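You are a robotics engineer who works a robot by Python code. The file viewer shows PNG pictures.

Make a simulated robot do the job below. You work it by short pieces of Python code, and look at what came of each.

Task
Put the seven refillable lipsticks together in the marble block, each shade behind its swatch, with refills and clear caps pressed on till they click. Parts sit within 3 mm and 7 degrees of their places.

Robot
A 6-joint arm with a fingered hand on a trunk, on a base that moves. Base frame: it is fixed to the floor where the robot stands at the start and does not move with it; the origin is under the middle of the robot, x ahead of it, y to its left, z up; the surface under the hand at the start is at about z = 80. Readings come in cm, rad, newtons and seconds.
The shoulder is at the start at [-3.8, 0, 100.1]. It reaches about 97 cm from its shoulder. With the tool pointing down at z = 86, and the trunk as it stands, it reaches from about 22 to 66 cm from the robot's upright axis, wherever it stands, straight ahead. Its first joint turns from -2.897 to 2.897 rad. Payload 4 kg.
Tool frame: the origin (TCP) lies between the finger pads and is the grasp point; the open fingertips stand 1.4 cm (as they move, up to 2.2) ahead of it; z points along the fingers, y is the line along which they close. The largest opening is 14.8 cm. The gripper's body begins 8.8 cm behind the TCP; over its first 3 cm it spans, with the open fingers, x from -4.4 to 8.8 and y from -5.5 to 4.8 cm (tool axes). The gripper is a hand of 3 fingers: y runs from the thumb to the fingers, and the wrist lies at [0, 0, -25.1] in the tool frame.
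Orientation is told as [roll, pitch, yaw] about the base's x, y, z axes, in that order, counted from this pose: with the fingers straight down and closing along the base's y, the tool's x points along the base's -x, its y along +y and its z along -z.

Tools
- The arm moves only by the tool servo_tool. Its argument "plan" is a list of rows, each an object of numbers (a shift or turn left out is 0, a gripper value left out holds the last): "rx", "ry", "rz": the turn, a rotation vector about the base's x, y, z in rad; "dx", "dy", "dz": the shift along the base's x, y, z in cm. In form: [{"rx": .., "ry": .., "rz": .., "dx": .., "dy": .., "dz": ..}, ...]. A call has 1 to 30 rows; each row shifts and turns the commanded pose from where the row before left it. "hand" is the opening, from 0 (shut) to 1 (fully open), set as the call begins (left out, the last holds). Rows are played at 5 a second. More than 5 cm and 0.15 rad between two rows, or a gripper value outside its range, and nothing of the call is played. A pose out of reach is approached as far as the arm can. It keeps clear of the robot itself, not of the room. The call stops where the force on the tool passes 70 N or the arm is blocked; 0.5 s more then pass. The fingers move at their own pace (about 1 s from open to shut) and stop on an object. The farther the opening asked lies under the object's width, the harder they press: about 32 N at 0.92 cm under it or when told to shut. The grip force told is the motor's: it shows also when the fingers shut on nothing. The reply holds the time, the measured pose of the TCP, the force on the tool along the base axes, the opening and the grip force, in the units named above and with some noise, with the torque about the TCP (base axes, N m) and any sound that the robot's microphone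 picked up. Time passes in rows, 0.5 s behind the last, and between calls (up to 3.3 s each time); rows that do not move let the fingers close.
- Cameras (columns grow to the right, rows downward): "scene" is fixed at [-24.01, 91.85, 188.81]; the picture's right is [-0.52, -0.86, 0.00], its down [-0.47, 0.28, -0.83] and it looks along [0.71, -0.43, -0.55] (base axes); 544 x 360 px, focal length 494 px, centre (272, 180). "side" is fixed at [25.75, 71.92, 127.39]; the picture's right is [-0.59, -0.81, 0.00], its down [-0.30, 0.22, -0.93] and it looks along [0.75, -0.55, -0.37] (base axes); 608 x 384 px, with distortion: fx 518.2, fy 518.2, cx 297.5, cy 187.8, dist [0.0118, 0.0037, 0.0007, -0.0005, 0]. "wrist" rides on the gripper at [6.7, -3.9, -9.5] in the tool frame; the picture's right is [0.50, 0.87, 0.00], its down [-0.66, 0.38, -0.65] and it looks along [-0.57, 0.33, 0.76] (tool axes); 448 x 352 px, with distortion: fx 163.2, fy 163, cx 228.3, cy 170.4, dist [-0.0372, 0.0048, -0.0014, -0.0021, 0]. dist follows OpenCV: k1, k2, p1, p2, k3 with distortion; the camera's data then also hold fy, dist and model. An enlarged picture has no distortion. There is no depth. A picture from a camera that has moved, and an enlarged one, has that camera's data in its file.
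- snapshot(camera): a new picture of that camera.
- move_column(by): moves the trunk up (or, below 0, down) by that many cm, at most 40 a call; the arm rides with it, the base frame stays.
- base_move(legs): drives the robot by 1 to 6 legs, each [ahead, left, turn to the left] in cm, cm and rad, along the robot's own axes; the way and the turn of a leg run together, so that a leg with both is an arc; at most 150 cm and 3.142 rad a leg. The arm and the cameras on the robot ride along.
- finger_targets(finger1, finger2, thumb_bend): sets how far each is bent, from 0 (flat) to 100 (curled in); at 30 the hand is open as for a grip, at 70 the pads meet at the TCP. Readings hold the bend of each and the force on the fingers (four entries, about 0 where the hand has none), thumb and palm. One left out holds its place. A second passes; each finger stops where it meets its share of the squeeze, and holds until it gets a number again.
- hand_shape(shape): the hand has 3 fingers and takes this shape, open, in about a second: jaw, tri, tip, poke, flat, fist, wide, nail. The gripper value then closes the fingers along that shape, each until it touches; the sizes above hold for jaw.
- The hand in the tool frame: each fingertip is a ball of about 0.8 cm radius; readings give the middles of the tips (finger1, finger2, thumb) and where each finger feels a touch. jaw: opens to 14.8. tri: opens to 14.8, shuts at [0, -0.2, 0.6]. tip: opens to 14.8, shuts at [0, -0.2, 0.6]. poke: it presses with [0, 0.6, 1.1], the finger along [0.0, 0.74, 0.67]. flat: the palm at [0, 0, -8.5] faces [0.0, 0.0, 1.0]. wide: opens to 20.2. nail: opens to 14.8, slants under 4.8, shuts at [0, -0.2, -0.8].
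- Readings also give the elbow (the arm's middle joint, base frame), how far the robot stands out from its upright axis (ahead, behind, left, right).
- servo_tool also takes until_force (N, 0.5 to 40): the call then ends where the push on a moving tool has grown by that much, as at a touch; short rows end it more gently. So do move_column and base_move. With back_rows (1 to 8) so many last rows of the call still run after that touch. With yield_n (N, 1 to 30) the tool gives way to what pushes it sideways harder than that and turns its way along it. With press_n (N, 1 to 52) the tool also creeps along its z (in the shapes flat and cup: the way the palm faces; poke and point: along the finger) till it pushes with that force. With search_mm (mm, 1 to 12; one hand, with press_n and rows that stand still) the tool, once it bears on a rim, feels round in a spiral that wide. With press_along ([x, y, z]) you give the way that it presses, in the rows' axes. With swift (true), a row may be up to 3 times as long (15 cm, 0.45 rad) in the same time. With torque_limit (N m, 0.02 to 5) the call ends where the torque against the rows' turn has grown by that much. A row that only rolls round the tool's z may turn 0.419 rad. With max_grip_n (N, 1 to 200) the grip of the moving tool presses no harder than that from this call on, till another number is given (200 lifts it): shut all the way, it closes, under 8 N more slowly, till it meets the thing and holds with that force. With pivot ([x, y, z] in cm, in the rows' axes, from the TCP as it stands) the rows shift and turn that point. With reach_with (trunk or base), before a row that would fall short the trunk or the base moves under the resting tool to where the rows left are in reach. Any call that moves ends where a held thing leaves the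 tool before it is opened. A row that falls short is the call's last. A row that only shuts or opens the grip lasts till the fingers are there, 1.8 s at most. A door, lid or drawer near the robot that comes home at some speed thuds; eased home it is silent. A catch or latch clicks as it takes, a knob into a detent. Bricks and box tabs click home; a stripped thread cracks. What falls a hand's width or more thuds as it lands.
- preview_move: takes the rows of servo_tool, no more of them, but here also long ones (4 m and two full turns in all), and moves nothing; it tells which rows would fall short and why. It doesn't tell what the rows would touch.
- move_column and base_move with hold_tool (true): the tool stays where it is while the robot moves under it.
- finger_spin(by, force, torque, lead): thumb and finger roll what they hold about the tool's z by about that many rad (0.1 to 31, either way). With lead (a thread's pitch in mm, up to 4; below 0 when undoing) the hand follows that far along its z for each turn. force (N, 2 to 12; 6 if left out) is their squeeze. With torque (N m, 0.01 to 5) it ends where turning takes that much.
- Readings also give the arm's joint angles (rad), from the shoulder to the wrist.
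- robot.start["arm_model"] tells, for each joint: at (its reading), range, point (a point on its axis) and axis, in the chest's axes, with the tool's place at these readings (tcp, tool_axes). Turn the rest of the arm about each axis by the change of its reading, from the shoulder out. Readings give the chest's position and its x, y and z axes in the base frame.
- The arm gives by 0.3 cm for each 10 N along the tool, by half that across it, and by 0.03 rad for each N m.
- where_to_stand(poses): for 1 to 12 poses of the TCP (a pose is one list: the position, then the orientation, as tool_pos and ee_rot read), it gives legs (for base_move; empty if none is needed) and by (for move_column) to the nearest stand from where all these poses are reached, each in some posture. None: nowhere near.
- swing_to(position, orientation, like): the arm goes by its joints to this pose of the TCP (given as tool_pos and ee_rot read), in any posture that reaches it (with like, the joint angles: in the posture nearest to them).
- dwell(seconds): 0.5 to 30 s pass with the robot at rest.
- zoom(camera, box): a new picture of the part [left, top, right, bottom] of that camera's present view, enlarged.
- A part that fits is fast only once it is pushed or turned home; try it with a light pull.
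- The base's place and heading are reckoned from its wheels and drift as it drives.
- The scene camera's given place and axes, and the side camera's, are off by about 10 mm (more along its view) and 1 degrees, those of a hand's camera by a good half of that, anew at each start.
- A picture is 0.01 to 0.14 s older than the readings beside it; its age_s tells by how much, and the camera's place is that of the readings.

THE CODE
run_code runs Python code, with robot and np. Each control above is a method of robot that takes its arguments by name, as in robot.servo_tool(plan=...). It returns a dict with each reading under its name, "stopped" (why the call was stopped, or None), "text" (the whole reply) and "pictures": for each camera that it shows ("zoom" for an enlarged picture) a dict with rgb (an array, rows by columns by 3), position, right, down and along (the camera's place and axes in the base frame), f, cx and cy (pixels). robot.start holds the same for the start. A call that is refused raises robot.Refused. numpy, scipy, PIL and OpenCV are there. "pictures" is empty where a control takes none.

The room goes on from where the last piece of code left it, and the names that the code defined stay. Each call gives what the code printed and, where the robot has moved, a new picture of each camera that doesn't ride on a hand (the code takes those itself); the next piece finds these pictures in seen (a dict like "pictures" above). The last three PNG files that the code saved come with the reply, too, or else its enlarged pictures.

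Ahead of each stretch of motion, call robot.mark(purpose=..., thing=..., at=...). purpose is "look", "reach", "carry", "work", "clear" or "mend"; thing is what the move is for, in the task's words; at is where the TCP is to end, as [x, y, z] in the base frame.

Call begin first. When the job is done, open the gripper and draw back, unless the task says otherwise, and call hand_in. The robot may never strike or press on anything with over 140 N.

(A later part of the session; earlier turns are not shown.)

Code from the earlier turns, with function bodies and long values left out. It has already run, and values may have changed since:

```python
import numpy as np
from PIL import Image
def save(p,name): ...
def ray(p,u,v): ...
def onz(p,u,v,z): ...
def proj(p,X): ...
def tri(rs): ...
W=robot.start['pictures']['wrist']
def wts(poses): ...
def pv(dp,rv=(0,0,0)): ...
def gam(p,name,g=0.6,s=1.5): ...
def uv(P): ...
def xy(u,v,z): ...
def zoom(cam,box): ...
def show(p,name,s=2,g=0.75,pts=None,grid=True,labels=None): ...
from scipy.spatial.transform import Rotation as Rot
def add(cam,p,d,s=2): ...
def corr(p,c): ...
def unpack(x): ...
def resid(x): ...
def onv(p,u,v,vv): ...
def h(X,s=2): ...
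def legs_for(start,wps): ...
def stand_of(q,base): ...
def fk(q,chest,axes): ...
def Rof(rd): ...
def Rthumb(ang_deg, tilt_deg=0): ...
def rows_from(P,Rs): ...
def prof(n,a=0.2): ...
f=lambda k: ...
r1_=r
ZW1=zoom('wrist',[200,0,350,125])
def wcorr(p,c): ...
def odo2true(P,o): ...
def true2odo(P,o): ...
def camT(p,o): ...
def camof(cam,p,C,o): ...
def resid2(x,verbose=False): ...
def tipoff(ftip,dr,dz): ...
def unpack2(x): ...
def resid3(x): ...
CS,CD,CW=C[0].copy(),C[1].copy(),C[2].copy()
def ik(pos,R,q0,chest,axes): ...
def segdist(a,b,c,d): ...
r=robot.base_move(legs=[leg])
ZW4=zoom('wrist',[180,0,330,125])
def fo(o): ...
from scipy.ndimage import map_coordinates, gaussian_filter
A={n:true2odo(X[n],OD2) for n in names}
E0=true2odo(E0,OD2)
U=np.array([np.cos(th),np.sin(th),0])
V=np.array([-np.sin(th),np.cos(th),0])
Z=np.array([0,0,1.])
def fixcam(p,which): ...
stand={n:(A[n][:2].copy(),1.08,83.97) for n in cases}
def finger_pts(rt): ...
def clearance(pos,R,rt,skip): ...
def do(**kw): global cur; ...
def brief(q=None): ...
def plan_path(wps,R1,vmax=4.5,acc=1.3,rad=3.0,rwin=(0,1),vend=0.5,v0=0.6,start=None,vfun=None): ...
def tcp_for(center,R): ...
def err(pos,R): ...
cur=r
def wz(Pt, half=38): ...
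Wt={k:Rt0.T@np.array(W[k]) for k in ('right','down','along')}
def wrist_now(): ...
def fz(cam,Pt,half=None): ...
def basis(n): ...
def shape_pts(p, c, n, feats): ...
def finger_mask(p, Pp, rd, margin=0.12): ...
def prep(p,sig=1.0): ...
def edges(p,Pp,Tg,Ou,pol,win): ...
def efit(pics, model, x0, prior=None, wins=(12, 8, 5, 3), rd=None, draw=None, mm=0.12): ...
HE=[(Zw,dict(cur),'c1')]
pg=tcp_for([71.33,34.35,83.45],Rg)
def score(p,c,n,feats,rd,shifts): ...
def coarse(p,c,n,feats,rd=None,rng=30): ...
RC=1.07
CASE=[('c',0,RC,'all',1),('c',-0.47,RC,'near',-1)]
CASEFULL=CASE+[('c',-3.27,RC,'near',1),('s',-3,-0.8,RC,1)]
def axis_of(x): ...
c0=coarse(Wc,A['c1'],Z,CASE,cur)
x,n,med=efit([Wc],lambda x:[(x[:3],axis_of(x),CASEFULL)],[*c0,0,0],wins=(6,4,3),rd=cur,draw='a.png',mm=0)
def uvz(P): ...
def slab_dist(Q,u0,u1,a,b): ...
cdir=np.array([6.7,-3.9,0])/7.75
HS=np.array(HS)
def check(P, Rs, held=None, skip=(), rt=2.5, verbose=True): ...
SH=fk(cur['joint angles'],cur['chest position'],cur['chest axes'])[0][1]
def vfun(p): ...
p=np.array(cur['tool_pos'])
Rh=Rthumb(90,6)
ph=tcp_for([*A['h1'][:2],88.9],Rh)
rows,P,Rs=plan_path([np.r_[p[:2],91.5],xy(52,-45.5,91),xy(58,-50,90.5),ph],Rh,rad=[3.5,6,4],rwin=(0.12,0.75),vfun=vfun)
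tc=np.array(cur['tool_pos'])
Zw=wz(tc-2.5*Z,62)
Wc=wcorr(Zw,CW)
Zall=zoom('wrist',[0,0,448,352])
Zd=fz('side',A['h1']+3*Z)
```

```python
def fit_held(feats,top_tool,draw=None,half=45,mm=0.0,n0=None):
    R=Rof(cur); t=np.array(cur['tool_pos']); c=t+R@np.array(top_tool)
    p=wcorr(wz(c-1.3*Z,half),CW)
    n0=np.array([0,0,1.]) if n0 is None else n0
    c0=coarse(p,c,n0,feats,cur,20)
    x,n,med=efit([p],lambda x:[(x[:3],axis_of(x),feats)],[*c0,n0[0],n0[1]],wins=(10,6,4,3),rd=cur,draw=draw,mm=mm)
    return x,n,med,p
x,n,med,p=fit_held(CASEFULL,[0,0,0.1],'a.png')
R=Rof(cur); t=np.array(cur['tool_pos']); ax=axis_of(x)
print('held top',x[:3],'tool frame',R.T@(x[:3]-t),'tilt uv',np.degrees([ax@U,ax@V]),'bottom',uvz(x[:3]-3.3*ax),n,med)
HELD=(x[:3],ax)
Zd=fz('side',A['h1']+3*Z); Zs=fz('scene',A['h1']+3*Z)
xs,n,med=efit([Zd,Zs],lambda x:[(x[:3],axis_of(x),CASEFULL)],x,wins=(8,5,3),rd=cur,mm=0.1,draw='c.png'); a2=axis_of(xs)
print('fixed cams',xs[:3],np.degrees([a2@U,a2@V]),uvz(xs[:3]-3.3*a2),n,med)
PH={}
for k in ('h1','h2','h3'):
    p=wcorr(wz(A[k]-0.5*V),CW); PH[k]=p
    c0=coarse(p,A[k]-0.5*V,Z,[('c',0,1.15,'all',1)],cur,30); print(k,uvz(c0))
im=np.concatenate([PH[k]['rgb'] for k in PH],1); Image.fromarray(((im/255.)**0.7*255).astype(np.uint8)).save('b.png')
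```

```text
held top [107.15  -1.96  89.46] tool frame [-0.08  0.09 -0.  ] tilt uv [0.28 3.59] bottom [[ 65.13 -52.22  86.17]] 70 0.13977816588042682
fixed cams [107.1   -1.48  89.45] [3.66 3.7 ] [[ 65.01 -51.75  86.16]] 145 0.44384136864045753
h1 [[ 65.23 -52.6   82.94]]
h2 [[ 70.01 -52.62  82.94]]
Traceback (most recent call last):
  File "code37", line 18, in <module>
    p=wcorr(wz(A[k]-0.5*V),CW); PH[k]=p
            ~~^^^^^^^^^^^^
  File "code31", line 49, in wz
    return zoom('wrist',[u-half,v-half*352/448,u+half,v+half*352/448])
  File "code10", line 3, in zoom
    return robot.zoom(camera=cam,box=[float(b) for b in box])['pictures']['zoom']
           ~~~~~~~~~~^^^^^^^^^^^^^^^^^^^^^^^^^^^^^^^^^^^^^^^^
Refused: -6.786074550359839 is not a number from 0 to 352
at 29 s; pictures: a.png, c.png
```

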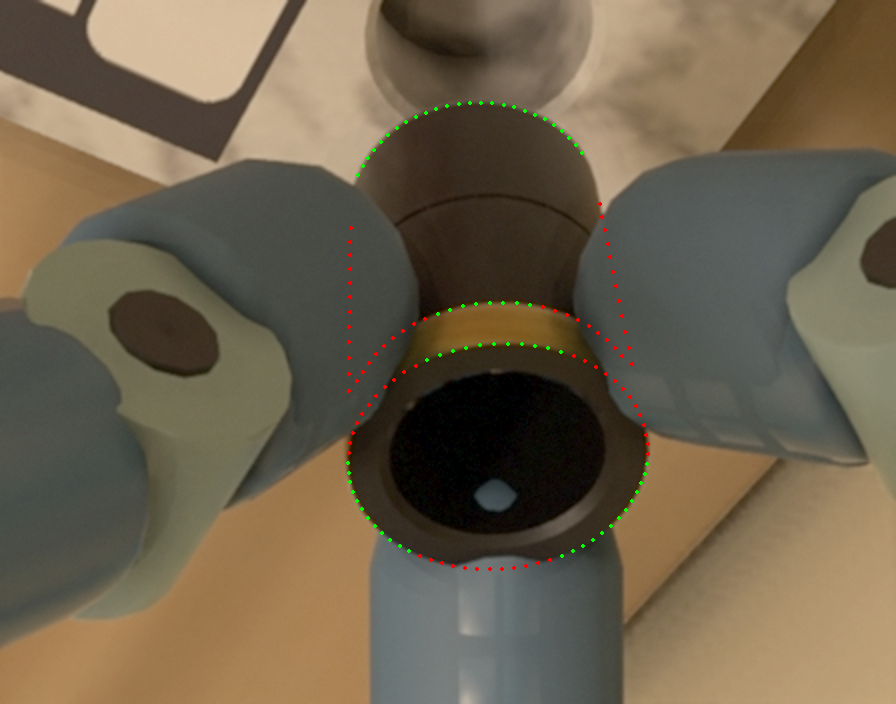

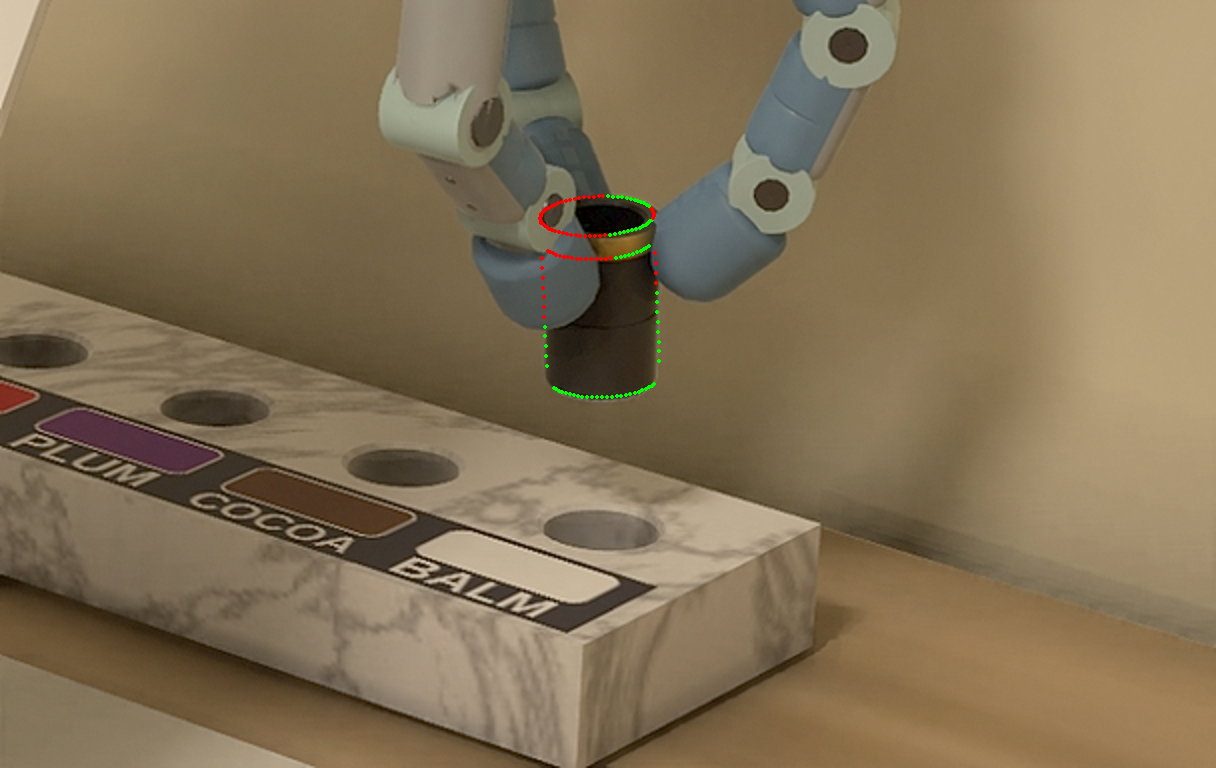

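```python
def wz(Pt,half=38):
    Wn=wcorr(wrist_now(),CW); u,v=proj(Wn,Pt)[0]; hv=half*352/448
    u=np.clip(u,half,448-half); v=np.clip(v,hv,352-hv)
    return zoom('wrist',[max(0,u-half),max(0,v-hv),min(448,u+half),min(352,v+hv)])
PH['h3']=wcorr(wz(A['h3']-0.5*V),CW)
ims=[]
for k in PH:
    p=PH[k]; c0=coarse(p,A[k]-0.5*V,Z,[('c',0,1.15,'all',1)],cur,30)
    arc=(-115,115) if k=='h1' else 'all'
    x,n,med=efit([p],lambda x:[(np.r_[x[:2],82.95],Z,[('c',0,x[2],arc,1)])],[*c0[:2],1.15],wins=(6,4,3),draw='t.png'); print(k,uv(x),x[2],n,med)
    im=np.array(Image.open('t.png')); u,v=(proj(p,np.r_[x[:2],82.95])[0]*2).astype(int); im=np.pad(im,((300,300),(300,300),(0,0))); ims.append(im[v+60:v+540,u+60:u+540])
Image.fromarray(np.concatenate(ims,1)).save('b.png')
```

```text
h1 [ 65.24 -52.61] 1.1698459642706729 46 0.4653672847656213
h2 [ 70.04 -52.67] 1.1028525484051273 71 0.14723128824361228
h3 [ 74.77 -52.72] 1.102470640856058 62 0.14066599945745606
at 29 s; pictures: t.png, b.png
```

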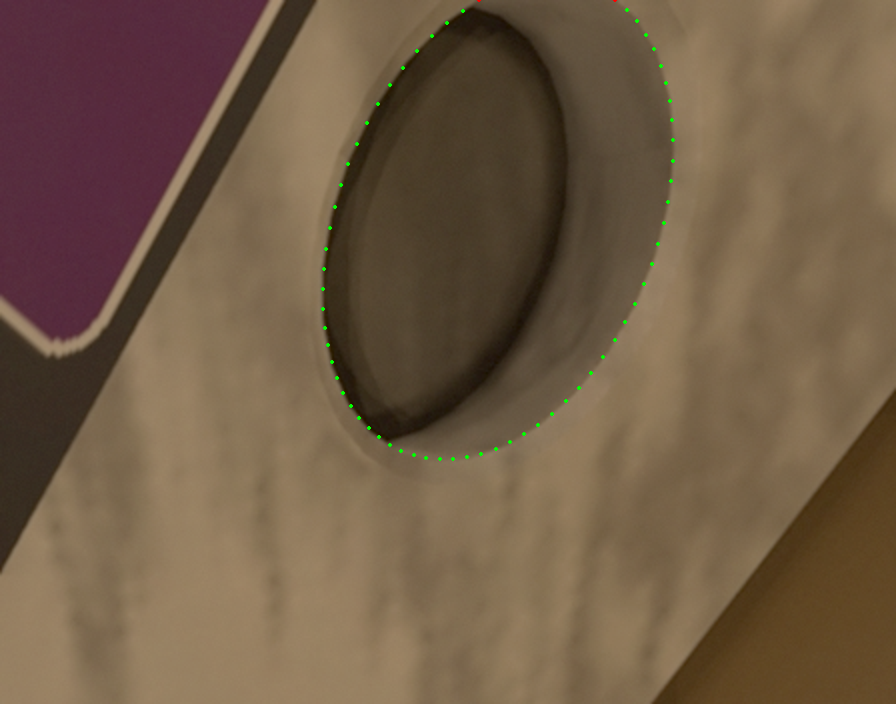

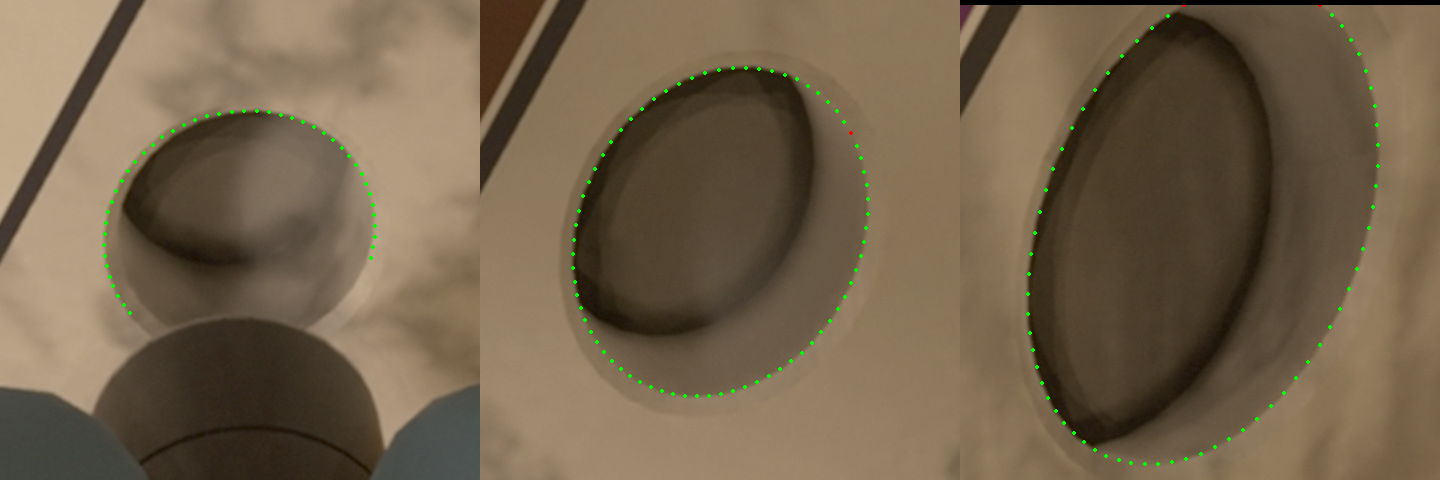

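```python
ZB=82.95
for k in ('h2','h3'):
    p=PH[k]; c0=coarse(p,A[k]-0.5*V,Z,[('c',0,1.1,'all',1)],cur,30)
    x,n,med=efit([p],lambda x:[(np.r_[x[:2],ZB],Z,[('c',-0.1,x[2],'all',1),('c',-x[3],x[2],(130,230),1)])],[*(c0[:2]),1.11,1.5],wins=(14,8,4,3),draw='a.png'); print(k,uv(x),x[2:],n,med)
HOLE=[('c',-0.1,1.11,'all',1)]
p=PH['h1']; x,n,med=efit([p],lambda x:[(np.r_[x[:2],ZB],Z,[('c',-0.1,1.11,(-120,120),1)])],xy(65.27,-52.66,0)[:2],wins=(4,3,2),draw='b.png'); print(uv(x),n,med)
```

```text
h2 [ 70.03 -52.71] [1.11 1.54] 91 0.14633129208577092
h3 [ 74.79 -52.76] [1.11 1.55] 82 0.1907970240267855
[ 65.27 -52.66] 48 0.12829804649650467
at 29 s; pictures: a.png, b.png
```

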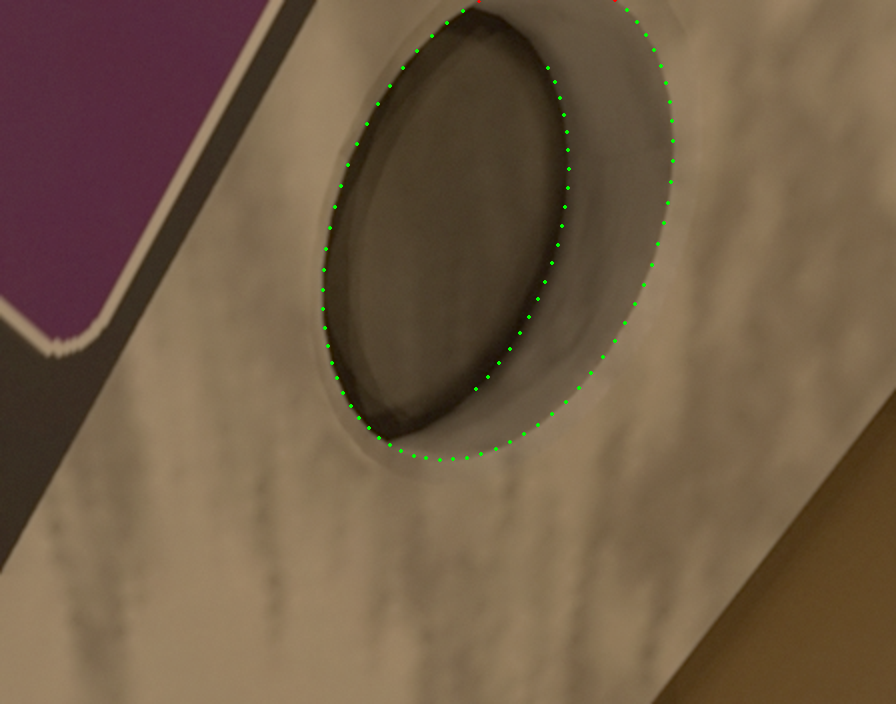

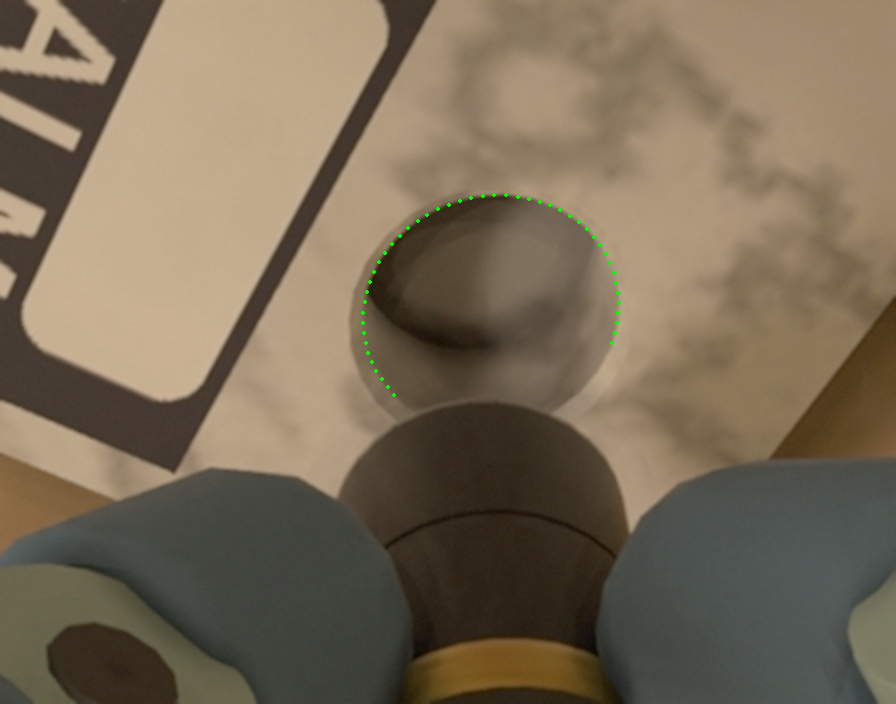

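```python
for i in range(7): A['h%d'%(i+1)]=xy(65.27+4.76*i,-52.66-0.05*i,ZB)
top,ax=HELD; bot=top-3.3*ax
d=A['h1']+0.6*Z-bot; print(uvz(bot+d)-uvz(bot))
def rows_line(d,fr):
    return [dict(dx=float(d[0]*k),dy=float(d[1]*k),dz=float(d[2]*k)) for k in fr]
def rows_pts(Pl): return [dict(dx=float(a[0]),dy=float(a[1]),dz=float(a[2])) for a in np.diff(np.array(Pl),axis=0)]
dh=d*[1,1,0]; dv=d*[0,0,1]
t0=np.array(cur['tool_pos'])
do(plan=rows_pts([0*d,0.4*dh+0.2*dv,0.8*dh+0.55*dv,dh+0.85*dv,d])); brief(); print(np.array(cur['tool_pos'])-t0-d, cur['joint angles'])
x,n,med,p=fit_held(CASEFULL,[0,0,0.05],'a.png'); ax=axis_of(x); R=Rof(cur); t=np.array(cur['tool_pos'])
print('tool frame',R.T@(x[:3]-t),'tilt uv',np.degrees([ax@U,ax@V]),'bottom',uvz(x[:3]-3.3*ax),n,med); HELD=(x[:3],ax)
p2=wcorr(wz(A['h2']),CW); x2,n,med=efit([p2],lambda x:[(np.r_[x[:2],ZB],Z,HOLE)],coarse(p2,A['h2'],Z,HOLE,cur,20)[:2],wins=(4,3,2),draw='b.png'); print('h2',uv(x2),n,med)
Zd=fz('side',A['h1']+2*Z); show(Zd,'c.png')
```

```text
[[ 0.14 -0.44 -2.62]]
t 29.9 pos [107.37, -2.4, 86.82] rot [0.112, 0.004, -2.882] F [0.9, -0.3, -0.5] w 1.67 g 11.8 ff [10.4, 11.0, 0.0, 0.1, 11.3, 0.0] stop None ['touch: [[0.9, 0.42, 0.61], [-1.05, 0.49, 0.53], [0.0, -1.06, 0.57]]']
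[-0.08 -0.15 -0.01] [1.885, 1.391, 0.0, 0.538, 0.134, 1.138, -0.25]
tool frame [-0.05 -0.06 -0.08] tilt uv [0.28 3.83] bottom [[ 65.18 -52.65  83.6 ]] 74 0.1289812696619504
h2 [ 70.07 -52.62] 67 0.18988087860935138
at 30 s; pictures: scene, side, a.png, b.png, c.png
```

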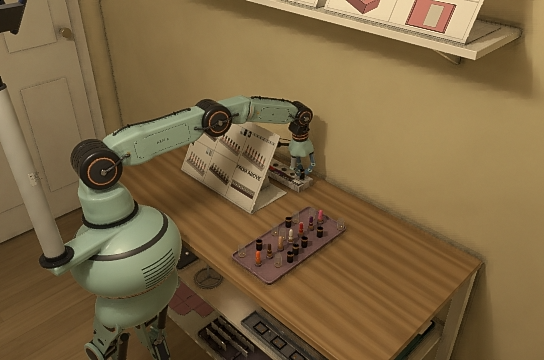

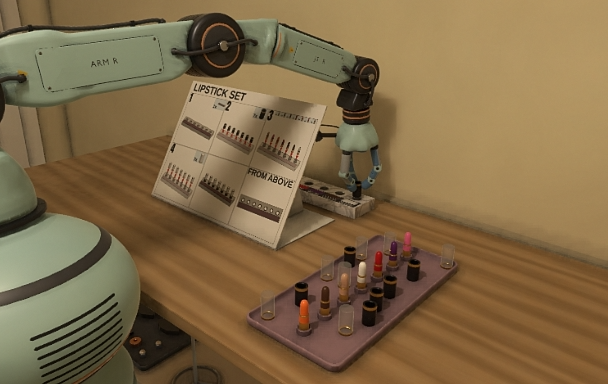

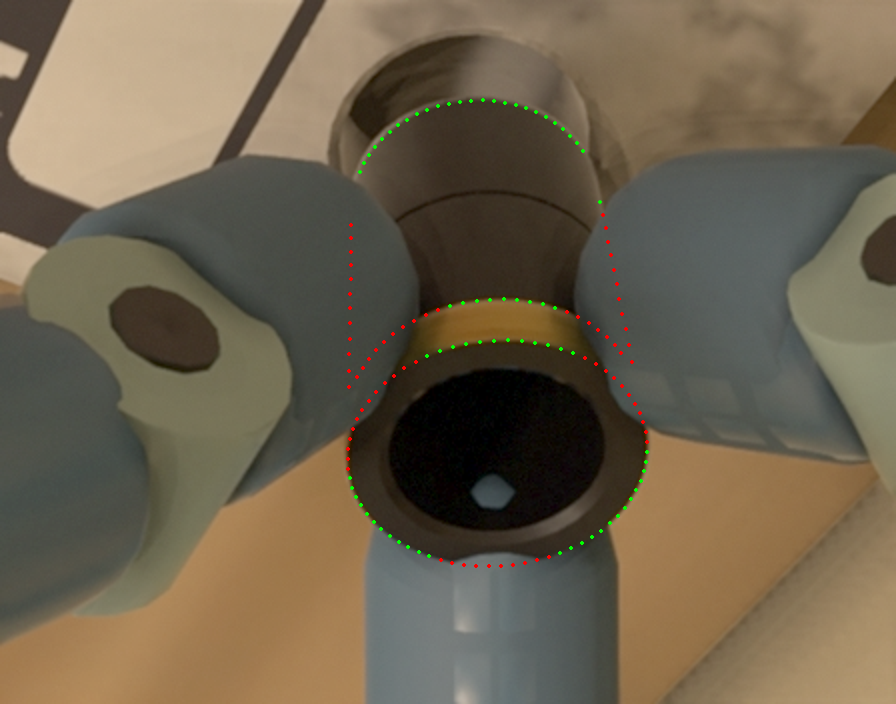

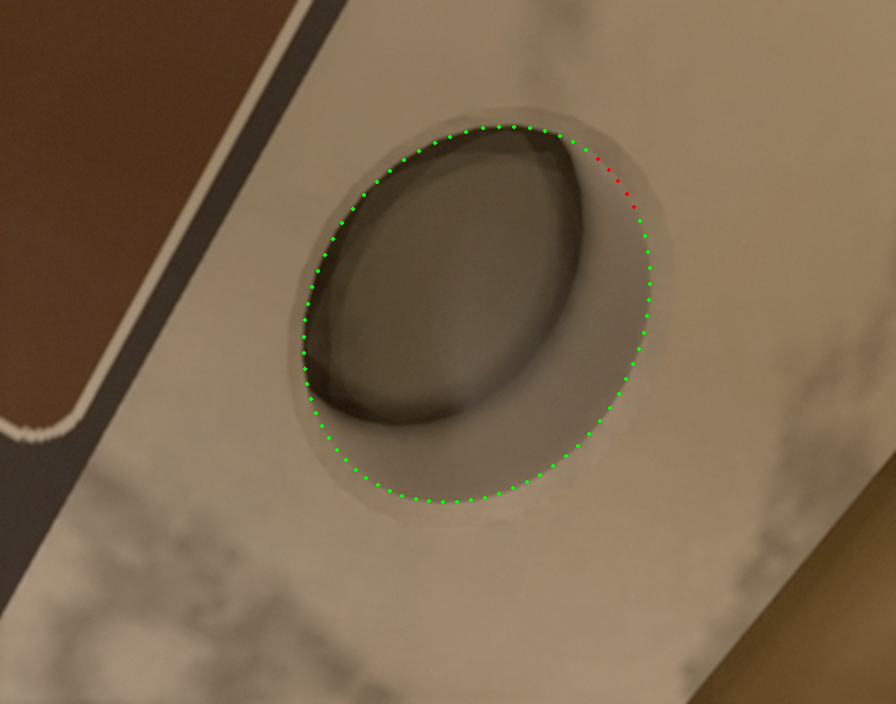

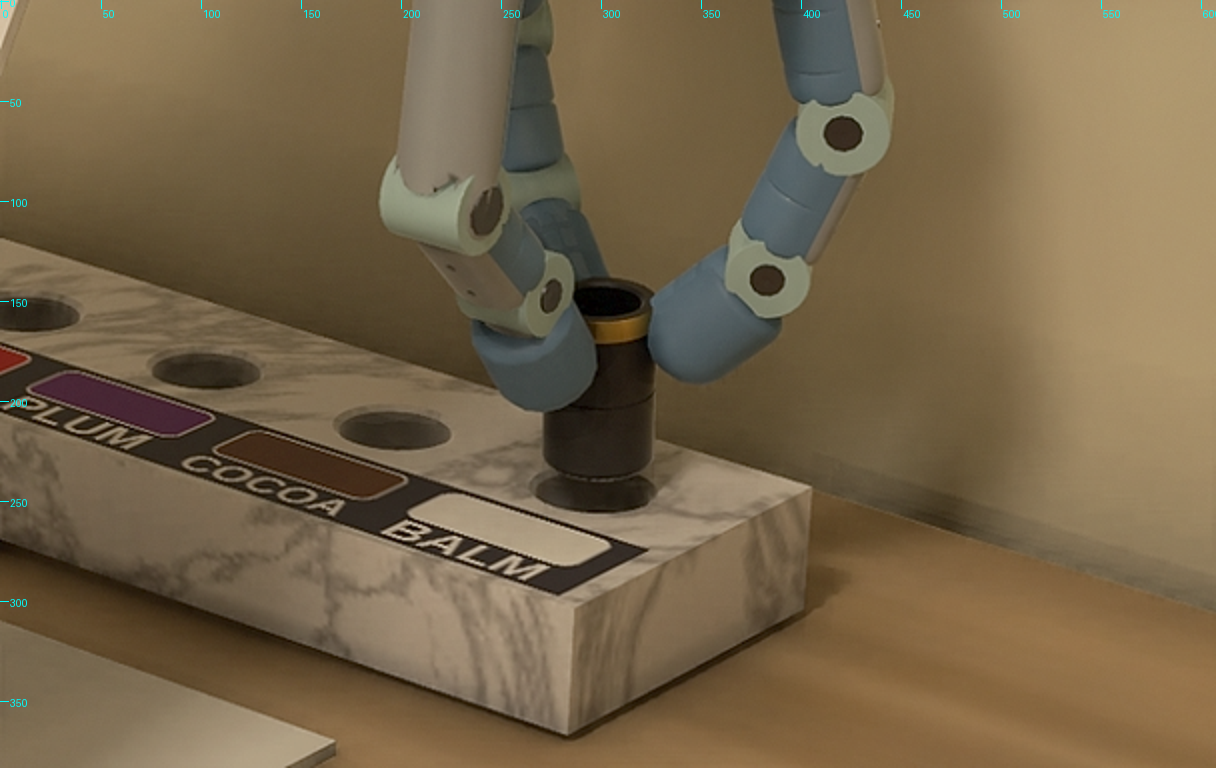

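```python
def rel(p,rd):
    R=Rof(rd); B=np.stack([p['right'],p['down'],p['along']],1); B0=np.stack([Wt['right'],Wt['down'],Wt['along']],1)
    return R.T@(np.array(p['position'])-rd['tool_pos']),np.degrees(Rot.from_matrix(R.T@B@B0.T).as_rotvec())
print(rel(W,robot.start)); print(rel(ZW1,r1_)); print(rel(ZW4,r))
for p_,rd,_ in HE: print(rel(p_,rd))
for i in range(3):
    q=robot.snapshot(camera='wrist'); print(rel(q['pictures']['wrist'],cur),q['pictures']['wrist']['position'],q.get('tool_pos'),list(q.keys()))
```

```text
(array([ 6.89, -3.79, -9.33]), array([ 0.  , -0.06, -0.11]))
(array([ 6.63, -3.99, -9.48]), array([-0.02,  0.05,  0.1 ]))
(array([ 6.6 , -3.82, -9.39]), array([ 0.06, -0.  ,  0.1 ]))
(array([ 6.75, -3.98, -9.5 ]), array([ 0.03, -0.05,  0.02]))
(array([ 6.76, -4.01, -9.41]), array([-0.13,  0.03,  0.16]))
(array([ 6.74, -4.04, -9.55]), array([ 0.02, -0.1 ,  0.09])) [112.55   4.23  95.89] None ['stopped', 'text', 'taken', 'pictures']
(array([ 6.74, -4.04, -9.55]), array([ 0.02, -0.1 ,  0.09])) [112.55   4.23  95.89] None ['stopped', 'text', 'taken', 'pictures']
(array([ 6.74, -4.04, -9.55]), array([ 0.02, -0.1 ,  0.09])) [112.55   4.23  95.89] None ['stopped', 'text', 'taken', 'pictures']
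at 30 s; pictures: none, as the robot has not moved
```

```python
def uvd(u,v,z): return u*U+v*V+z*Z
pl=[uvd(0,0,0),uvd(.07,.04,-.25),uvd(.10,.06,-.5),uvd(.10,.06,-.8),uvd(.10,.04,-1.15),uvd(.1,0,-1.5),uvd(.09,-.04,-1.8),uvd(.09,-.08,-2.05),uvd(.09,-.10,-2.2),uvd(.09,-.10,-2.3)]
robot.mark(purpose='carry',thing='lipstick case',at=[float(x) for x in np.array(cur['tool_pos'])+pl[-1]])
t0=np.array(cur['tool_pos'])
do(plan=rows_pts(pl),until_force=8); brief(); print(uvz(np.array(cur['tool_pos']))-uvz(t0), cur['joint angles'])
p=wcorr(wz(A['h1']+Z,45),CW)
CASEIN=CASE+[('c',-1.8,RC,'near',0)]
c0=coarse(p,A['h1']+1.8*Z,Z,CASE,cur,20); x,n,med=efit([p],lambda x:[(x[:3],Z,CASE)],c0,wins=(6,4,3),rd=cur,mm=0,draw='a.png'); print(uvz(x),n,med)
Zd=fz('side',A['h1']+2*Z); show(Zd,'c.png')
```

```text
t 32.0 pos [107.58, -2.4, 84.57] rot [0.112, 0.004, -2.882] F [-0.6, 0.1, 1.0] w 1.73 g 12.0 ff [11.4, 10.9, 0.1, 0.0, 11.9, 0.0] stop None ['touch: [[0.9, 0.46, 0.67], [-0.89, 0.46, 0.61], [0.02, -1.07, 0.48]]']
[[ 0.2  -0.05 -2.25]] [1.88, 1.438, 0.0, 0.503, 0.134, 1.126, -0.246]
[[ 65.42 -52.62  84.67]] 50 0.44244882284726006
at 32 s; pictures: scene, side, a.png, c.png
```

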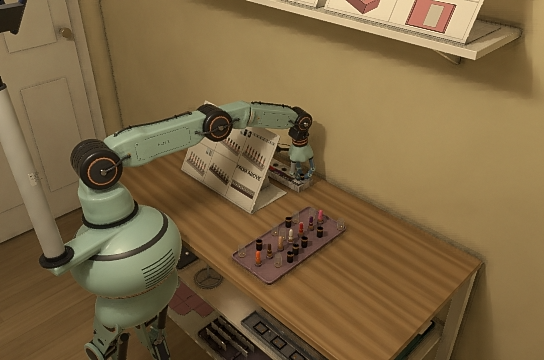

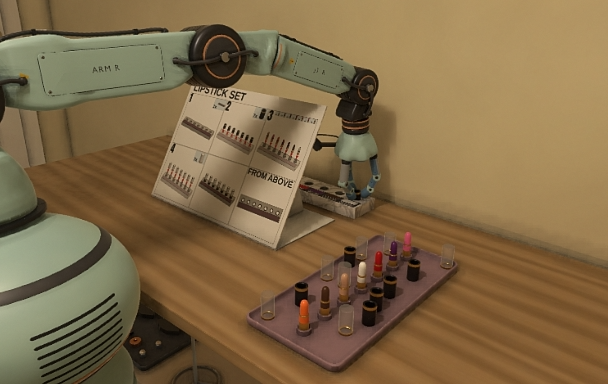

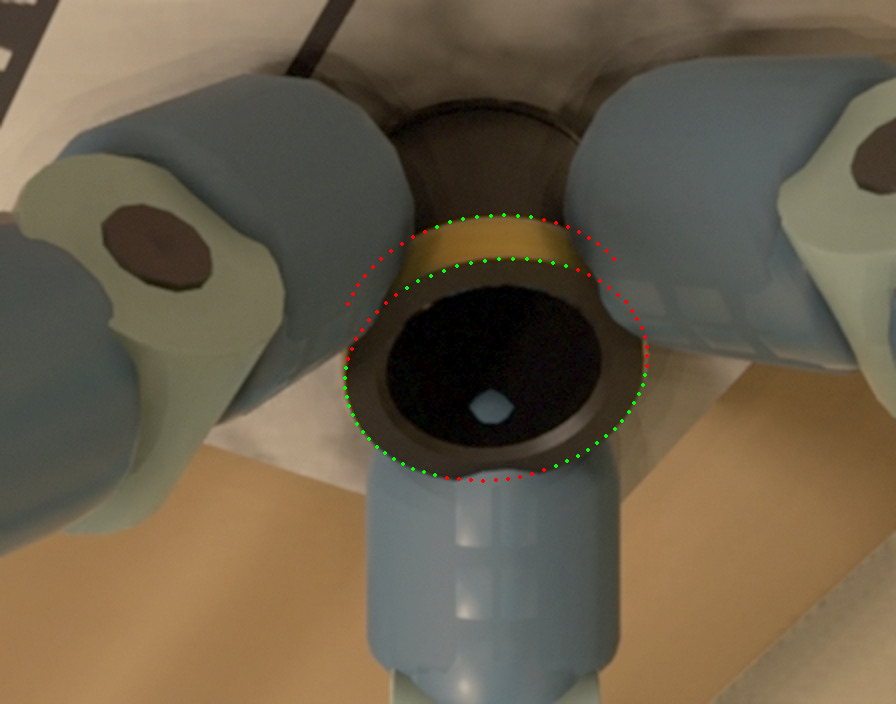

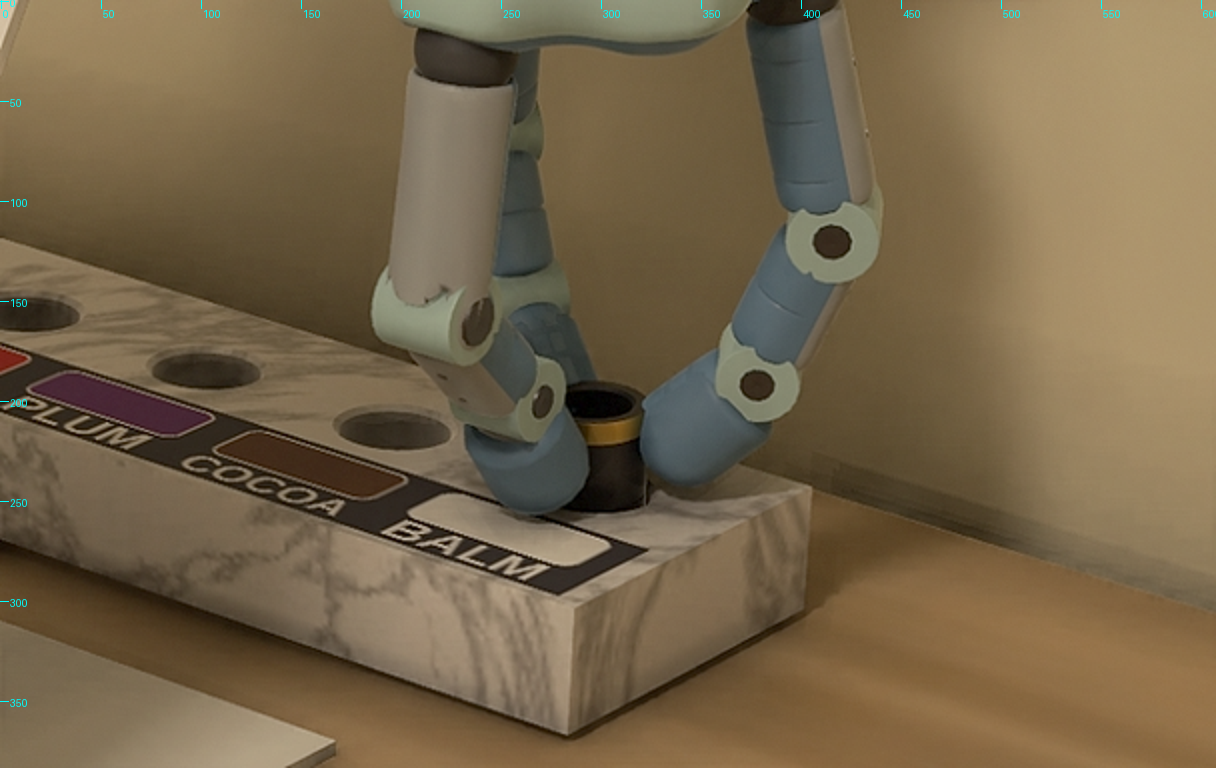

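```python
ZCT=ZB-1.55+3.3
stand['h1']=(A['h1'][:2].copy(),1.08,ZCT)
def hole_tilt(k,dmax=71.55,zt=84.6):
    for t in np.arange(2,12,0.25):
        R=Rthumb(90,t); w=tcp_for([*A[k][:2],zt-0.6],R)-25.07*R[:,2]
        if np.linalg.norm(w-SH)<=dmax: return float(t)
print([hole_tilt('h%d'%i) for i in range(1,8)])
def best_thumb(n,zc,tilt,rt,lo=30,hi=135,pref=80):
    best=None
    for a in range(lo,hi+1,3):
        R=Rthumb(a,tilt); pg=tcp_for([*A[n][:2],zc],R)
        if np.linalg.norm(pg-25.07*R[:,2]-SH)>71.7: continue
        c=min(clearance(pg+dz*Z,R,rt,[n])[0] for dz in (0,1.5,3))
        sc=min(c,1.1)-0.004*abs(a-pref)
        if best is None or sc>best[0]: best=(sc,a,c)
    return best[1],best[2]
def row_v(u): return -52.66-0.0105*(u-65.27)
def lane(u_from,z):
    # points from the hole row out round the card's end
    pts=[]
    if u_from>68: pts.append(xy(65.5,-52.0,z))
    return pts+[xy(58,-50,z),xy(52,-45.5,z)]
def run_rows(rows,**kw):
    assert len(rows)<=30,len(rows)
    return do(plan=rows,**kw)
def guard(out,things=0.25,card=2.0,held=0.8):
    assert out['card'][0]>=card and out['wall'][0]>1.5 and out['things'][0]>=things and out['arm'][0]>1.5 and out['reach'][0]<72.25 and out['held'][0]>=held and out['dq']<0.35,out
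G={}
def to_part(n,thing,zc,tilt,hand,zlane,from_hole,hover=3.2,rt=2.5,thumb=None,dry=False,mid=None):
    a,c=best_thumb(n,zc,tilt,rt) if thumb is None else (thumb,None)
    Rg=Rthumb(a,tilt); pg=tcp_for([*A[n][:2],zc],Rg); G.update(n=n,R=Rg,zc=zc,thing=thing,pg=pg); print(n,'thumb',a,'clear',c)
    p=np.array(cur['tool_pos']); u0=uv(p)[0]; ztop=max(zlane,89.6)
    ln=lane(u0,zlane); ln[-1][2]=ztop
    if uv(pg)[1]<-36 : ln=ln[:-1]; ln[-1][2]=ztop
    wps=[np.r_[p[:2],zlane]]+ln+[np.r_[pg[:2],ztop],pg+hover*Z]
    rows,P,Rs=plan_path(wps,Rg,rad=[2.2]+[5]*len(ln)+[2.5],rwin=(0.3,0.92),vfun=vfun)
    out=check(P,Rs,skip=[n,from_hole],rt=rt); guard(out)
    if dry: return rows,P,Rs
    robot.mark(purpose='clear',thing=G.get('last','lipstick case'),at=[float(x) for x in p+3*Z])
    do(plan=[dict(dx=0)],hand=hand)
    robot.mark(purpose='reach',thing=thing,at=[float(x) for x in pg])
    run_rows(rows); brief(); err(pg+hover*Z,Rg)
def toolpose():
    # tool pose from the hand camera's data and from the readings, averaged
    p=robot.snapshot(camera='wrist')['pictures']['wrist']; R=Rof(cur)
    return np.array(p['position'])-R@np.array([6.7,-3.9,-9.5]),R
def see_case(n,draw='a.png'):
    p=wcorr(wz(A[n]),CW); c0=coarse(p,np.r_[A[n][:2],83.97],Z,CASE,cur,36)
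    x,k,med=efit([p],lambda x:[(x[:3],Z,CASE)],c0,wins=(5,3,3),rd=cur,draw=draw,mm=0.05)
    print(n,'seen',uvz(x),'map',uvz(A[n]),k,round(med,2)); return x,k,med
to_part('c5','lipstick case',83.45,7,0.23,88.3,'h1',hover=3.6)
x,k,med=see_case('c5')
Zd=fz('side',A['h1']+2*Z); show(Zd,'c.png',s=1.5)
```

```text
[7.0, 5.25, 4.0, 3.75, 4.25, 5.25, 7.25]
c5 thumb 72 clear 1.1340973684357092
16 rows {'card': (3.5, 0), 'wall': (5.3, 0), 'things': (1.75, 13, 'plum'), 'arm': (2.7, 0), 'reach': (71.7, 0), 'held': (99, 0, None), 'dq': 0.07}
t 36.6 pos [77.43, 9.98, 87.49] rot [0.117, -0.003, 3.087] F [-0.3, -0.1, -0.3] w 3.4 g 0.0 ff [0.0, 0.0, 0.1, 0.0, 0.1, 0.0] stop None []
  pose err [-0.25 -0.14 -0.16] [ 0.31  0.16 -0.07]
c5 seen [[ 39.74 -32.97  84.02]] map [[ 39.76 -32.81  83.99]] 98 0.08
at 37 s; pictures: scene, side, a.png, c.png
```

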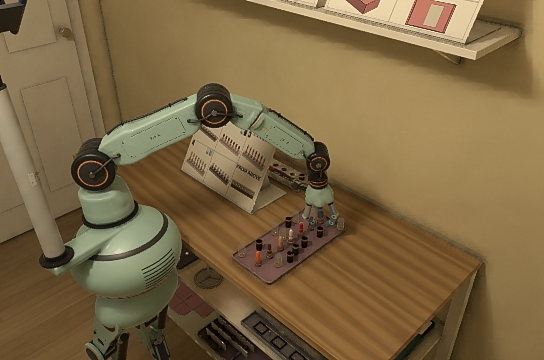

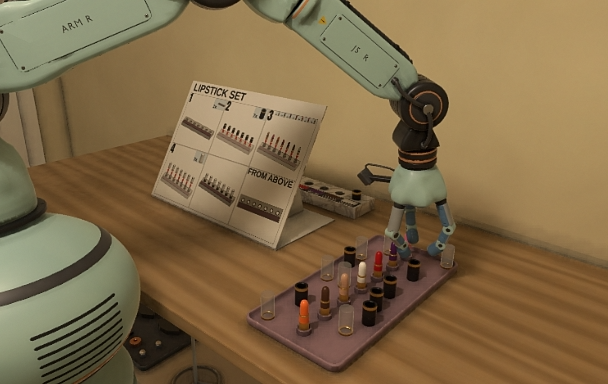

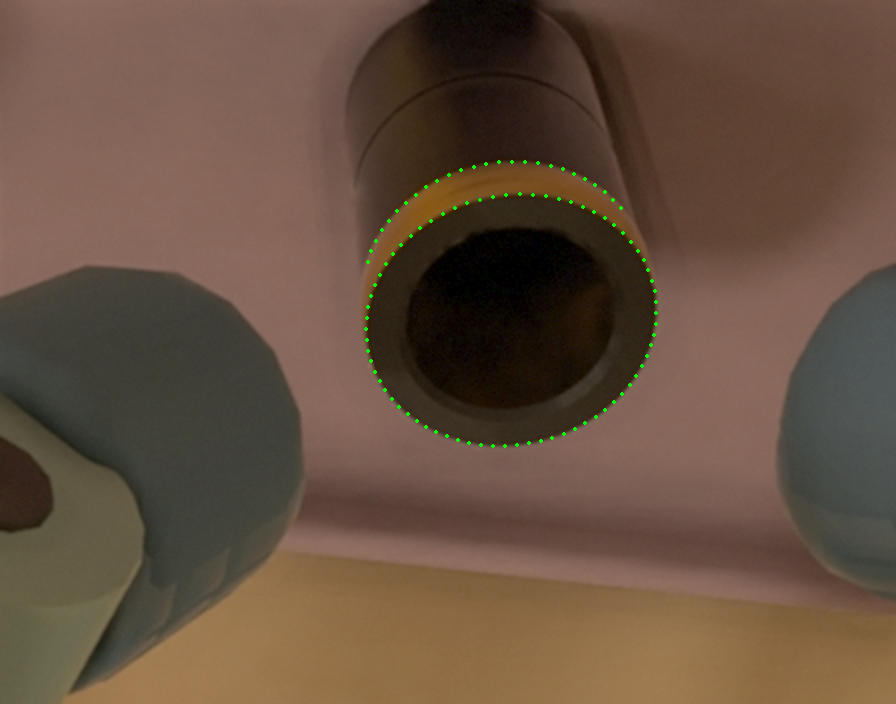

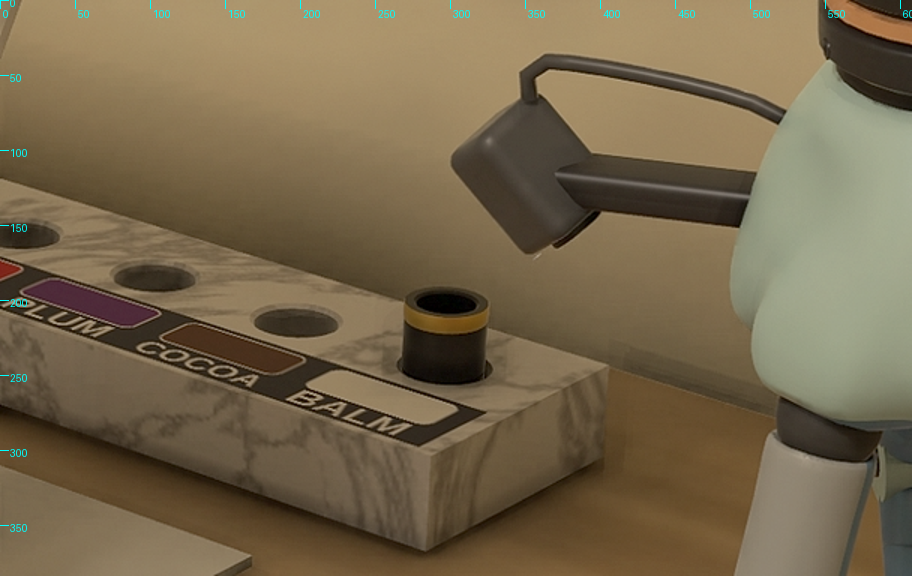

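```python
B0=np.stack([Wt['right'],Wt['down'],Wt['along']],1)
def toolpose():
    p=robot.snapshot(camera='wrist')['pictures']['wrist']
    R=Rot.from_matrix(np.stack([p['right'],p['down'],p['along']],1)@B0.T).as_matrix()
    return np.array(p['position'])-R@np.array([6.7,-3.9,-9.5]),R
GC=np.array([-0.07,0.06,0.6])
def grasp(center,grip,guardN=6):
    t,R=toolpose(); d=np.array(center)-(t+R@GC); dh=d*[1,1,0]; dv=d*[0,0,1]
    assert np.linalg.norm(dh)<0.9,d
    robot.mark(purpose='reach',thing=G['thing'],at=[float(x) for x in t+d])
    do(plan=rows_pts([0*d,0.55*dh+0.15*dv,0.95*dh+0.45*dv,dh+0.75*dv,dh+0.93*dv,d]))
    t2,R2=toolpose(); print('at grasp, off',uvd_of(t2+R2@GC-center),'F',cur['contact_force'],'ff',cur['finger forces'])
    assert cur['stopped'] is None and max(cur['finger forces'])<1.0 and np.linalg.norm(cur['contact_force'])<3.5
    do(plan=[dict(dx=0)],hand=0.0,max_grip_n=grip); brief(); print(cur['fingertips'])
    G['last']=G['thing']
def uvd_of(d): return np.array([d@U,d@V,d[2]])
def carry(k,tilt,z_center,zlane,held,ztop,rt=1.6,dry=False,off=(0,0),clear_held=0.8):
    n=G['n']; stand.pop(n,None); p=np.array(cur['tool_pos']); Rh=Rthumb(90,tilt)
    ph=tcp_for([*(A[k]+off[0]*U+off[1]*V)[:2],z_center],Rh); uk=uv(A[k])[0]
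    ln=lane(uk,zlane)[::-1]; ln[0][2]=max(ztop,zlane)
    ln[1][2]=0.5*(ln[0][2]+zlane)
    if uv(p)[1]<-36: ln=ln[1:]; ln[0][2]=max(ztop,zlane)
    wps=[np.r_[p[:2],ztop]]+ln+[np.r_[ph[:2],zlane],ph]
    rows,P,Rs=plan_path(wps,Rh,rad=[2.6]+[5]*len(ln)+[2.0],rwin=(0.15,0.7),vfun=vfun)
    out=check(P,Rs,held=held,skip=[n,k],rt=rt); guard(out,held=clear_held); G['k']=k; G['Rh']=Rh
    if dry: return rows,P,Rs
    robot.mark(purpose='carry',thing=G['thing'],at=[float(x) for x in ph-G.get('drop',2.8)*Z])
    if len(rows)>30:
        run_rows(rows[:len(rows)//2]); run_rows(rows[len(rows)//2:])
    else: run_rows(rows)
    brief(); err(ph,Rh)
def see_case_over_hole(k):
    x,n,med,p=fit_held(CASEFULL,[0,0,0.05],None); ax=axis_of(x); bot=x[:3]-3.3*ax; t,R=toolpose()
    print('held: tool frame',R.T@(x[:3]-t),'tilt',np.degrees([ax@U,ax@V]),'bottom',uvz(bot),n,round(med,2))
    efit([p],lambda y:[(x[:3],ax,CASEFULL)],[0.],wins=(2,),rd=cur,draw='a.png',mm=0)
    arc=[('c',-0.1,1.11,(-85,85),1)]; p1=wcorr(wz(A[k]+0.7*Z),CW); i=int(k[1]); c0=A[k].copy()
    if i<7:
        kn='h%d'%(i+1); p2=wcorr(wz(A[kn]),CW)
        x2,n2,med2=efit([p2],lambda x:[(np.r_[x[:2],ZB],Z,HOLE)],coarse(p2,A[kn],Z,HOLE,cur,24)[:2],wins=(4,3,2))
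        c0[:2]+=x2-A[kn][:2]; print('next hole',uv(x2),'map',uv(A[kn]),n2,round(med2,2))
    x1,n1,med1=efit([p1],lambda x:[(np.r_[x[:2],ZB],Z,arc)],c0[:2],wins=(4,3,2),draw='b.png',rd=cur,mm=0); print('hole',uv(x1),'from next',uv(c0),n1,round(med1,2))
    hole=np.r_[x1,ZB]; print('delta',uvd_of(hole-bot)); return hole,bot,ax,c0
A['c5']=x.copy()
grasp(np.r_[x[:2],83.45],12)
carry('h2',5.25,86.95,89.4,(3.5,1.08),91.0)
hole,bot,ax,c0=see_case_over_hole('h2')
```

```text
at grasp, off [ 0.05 -0.12  0.01] F [0.8, 0.0, -0.6] ff [0.1, 0.1, 0.0, 0.0, 0.0, 0.0]
t 39.2 pos [77.81, 9.88, 84.11] rot [0.115, -0.004, 3.089] F [0.2, 0.6, 0.6] w 1.45 g 8.2 ff [6.3, 8.0, 0.0, 0.0, 7.8, 0.1] stop None ['mean force: [-0.2, 0.05, 0.01]', 'touch: [[0.74, 0.68, 0.57], [-1.08, 0.78, 0.48], [0.0, -0.71, 0.59]]']
[[1.4, 0.81, 0.64], [-1.59, 1.08, 0.51], [-0.02, -1.28, 0.62]]
18 rows {'card': (3.7, 10), 'wall': (5.0, 17), 'things': (1.28, 0, 'plum'), 'arm': (5.7, 18), 'reach': (71.3, 15), 'held': (1.27, 15, 'h1'), 'dq': 0.08}
t 43.3 pos [112.01, -1.21, 87.4] rot [0.098, 0.004, -2.879] F [-0.9, -0.1, 0.1] w 1.44 g 8.8 ff [7.7, 9.7, 0.0, 0.0, 7.4, 0.1] stop None ['touch: [[0.82, 0.75, 0.51], [-1.09, 0.89, 0.62], [-0.06, -0.67, 0.63]]']
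  pose err [-0.02  0.11 -0.15] [-0.29 -0.32  0.1 ]
held: tool frame [0.1  0.15 0.02] tilt [ 6.45 -2.  ] bottom [[ 69.96 -52.55  84.21]] 45 0.52
next hole [ 74.94 -52.76] map [ 74.79 -52.76] 66 0.58
hole [ 70.14 -52.7 ] from next [ 70.18 -52.71] 34 0.12
delta [ 0.18 -0.16 -1.26]
at 43 s; pictures: scene, side, a.png, b.png
```

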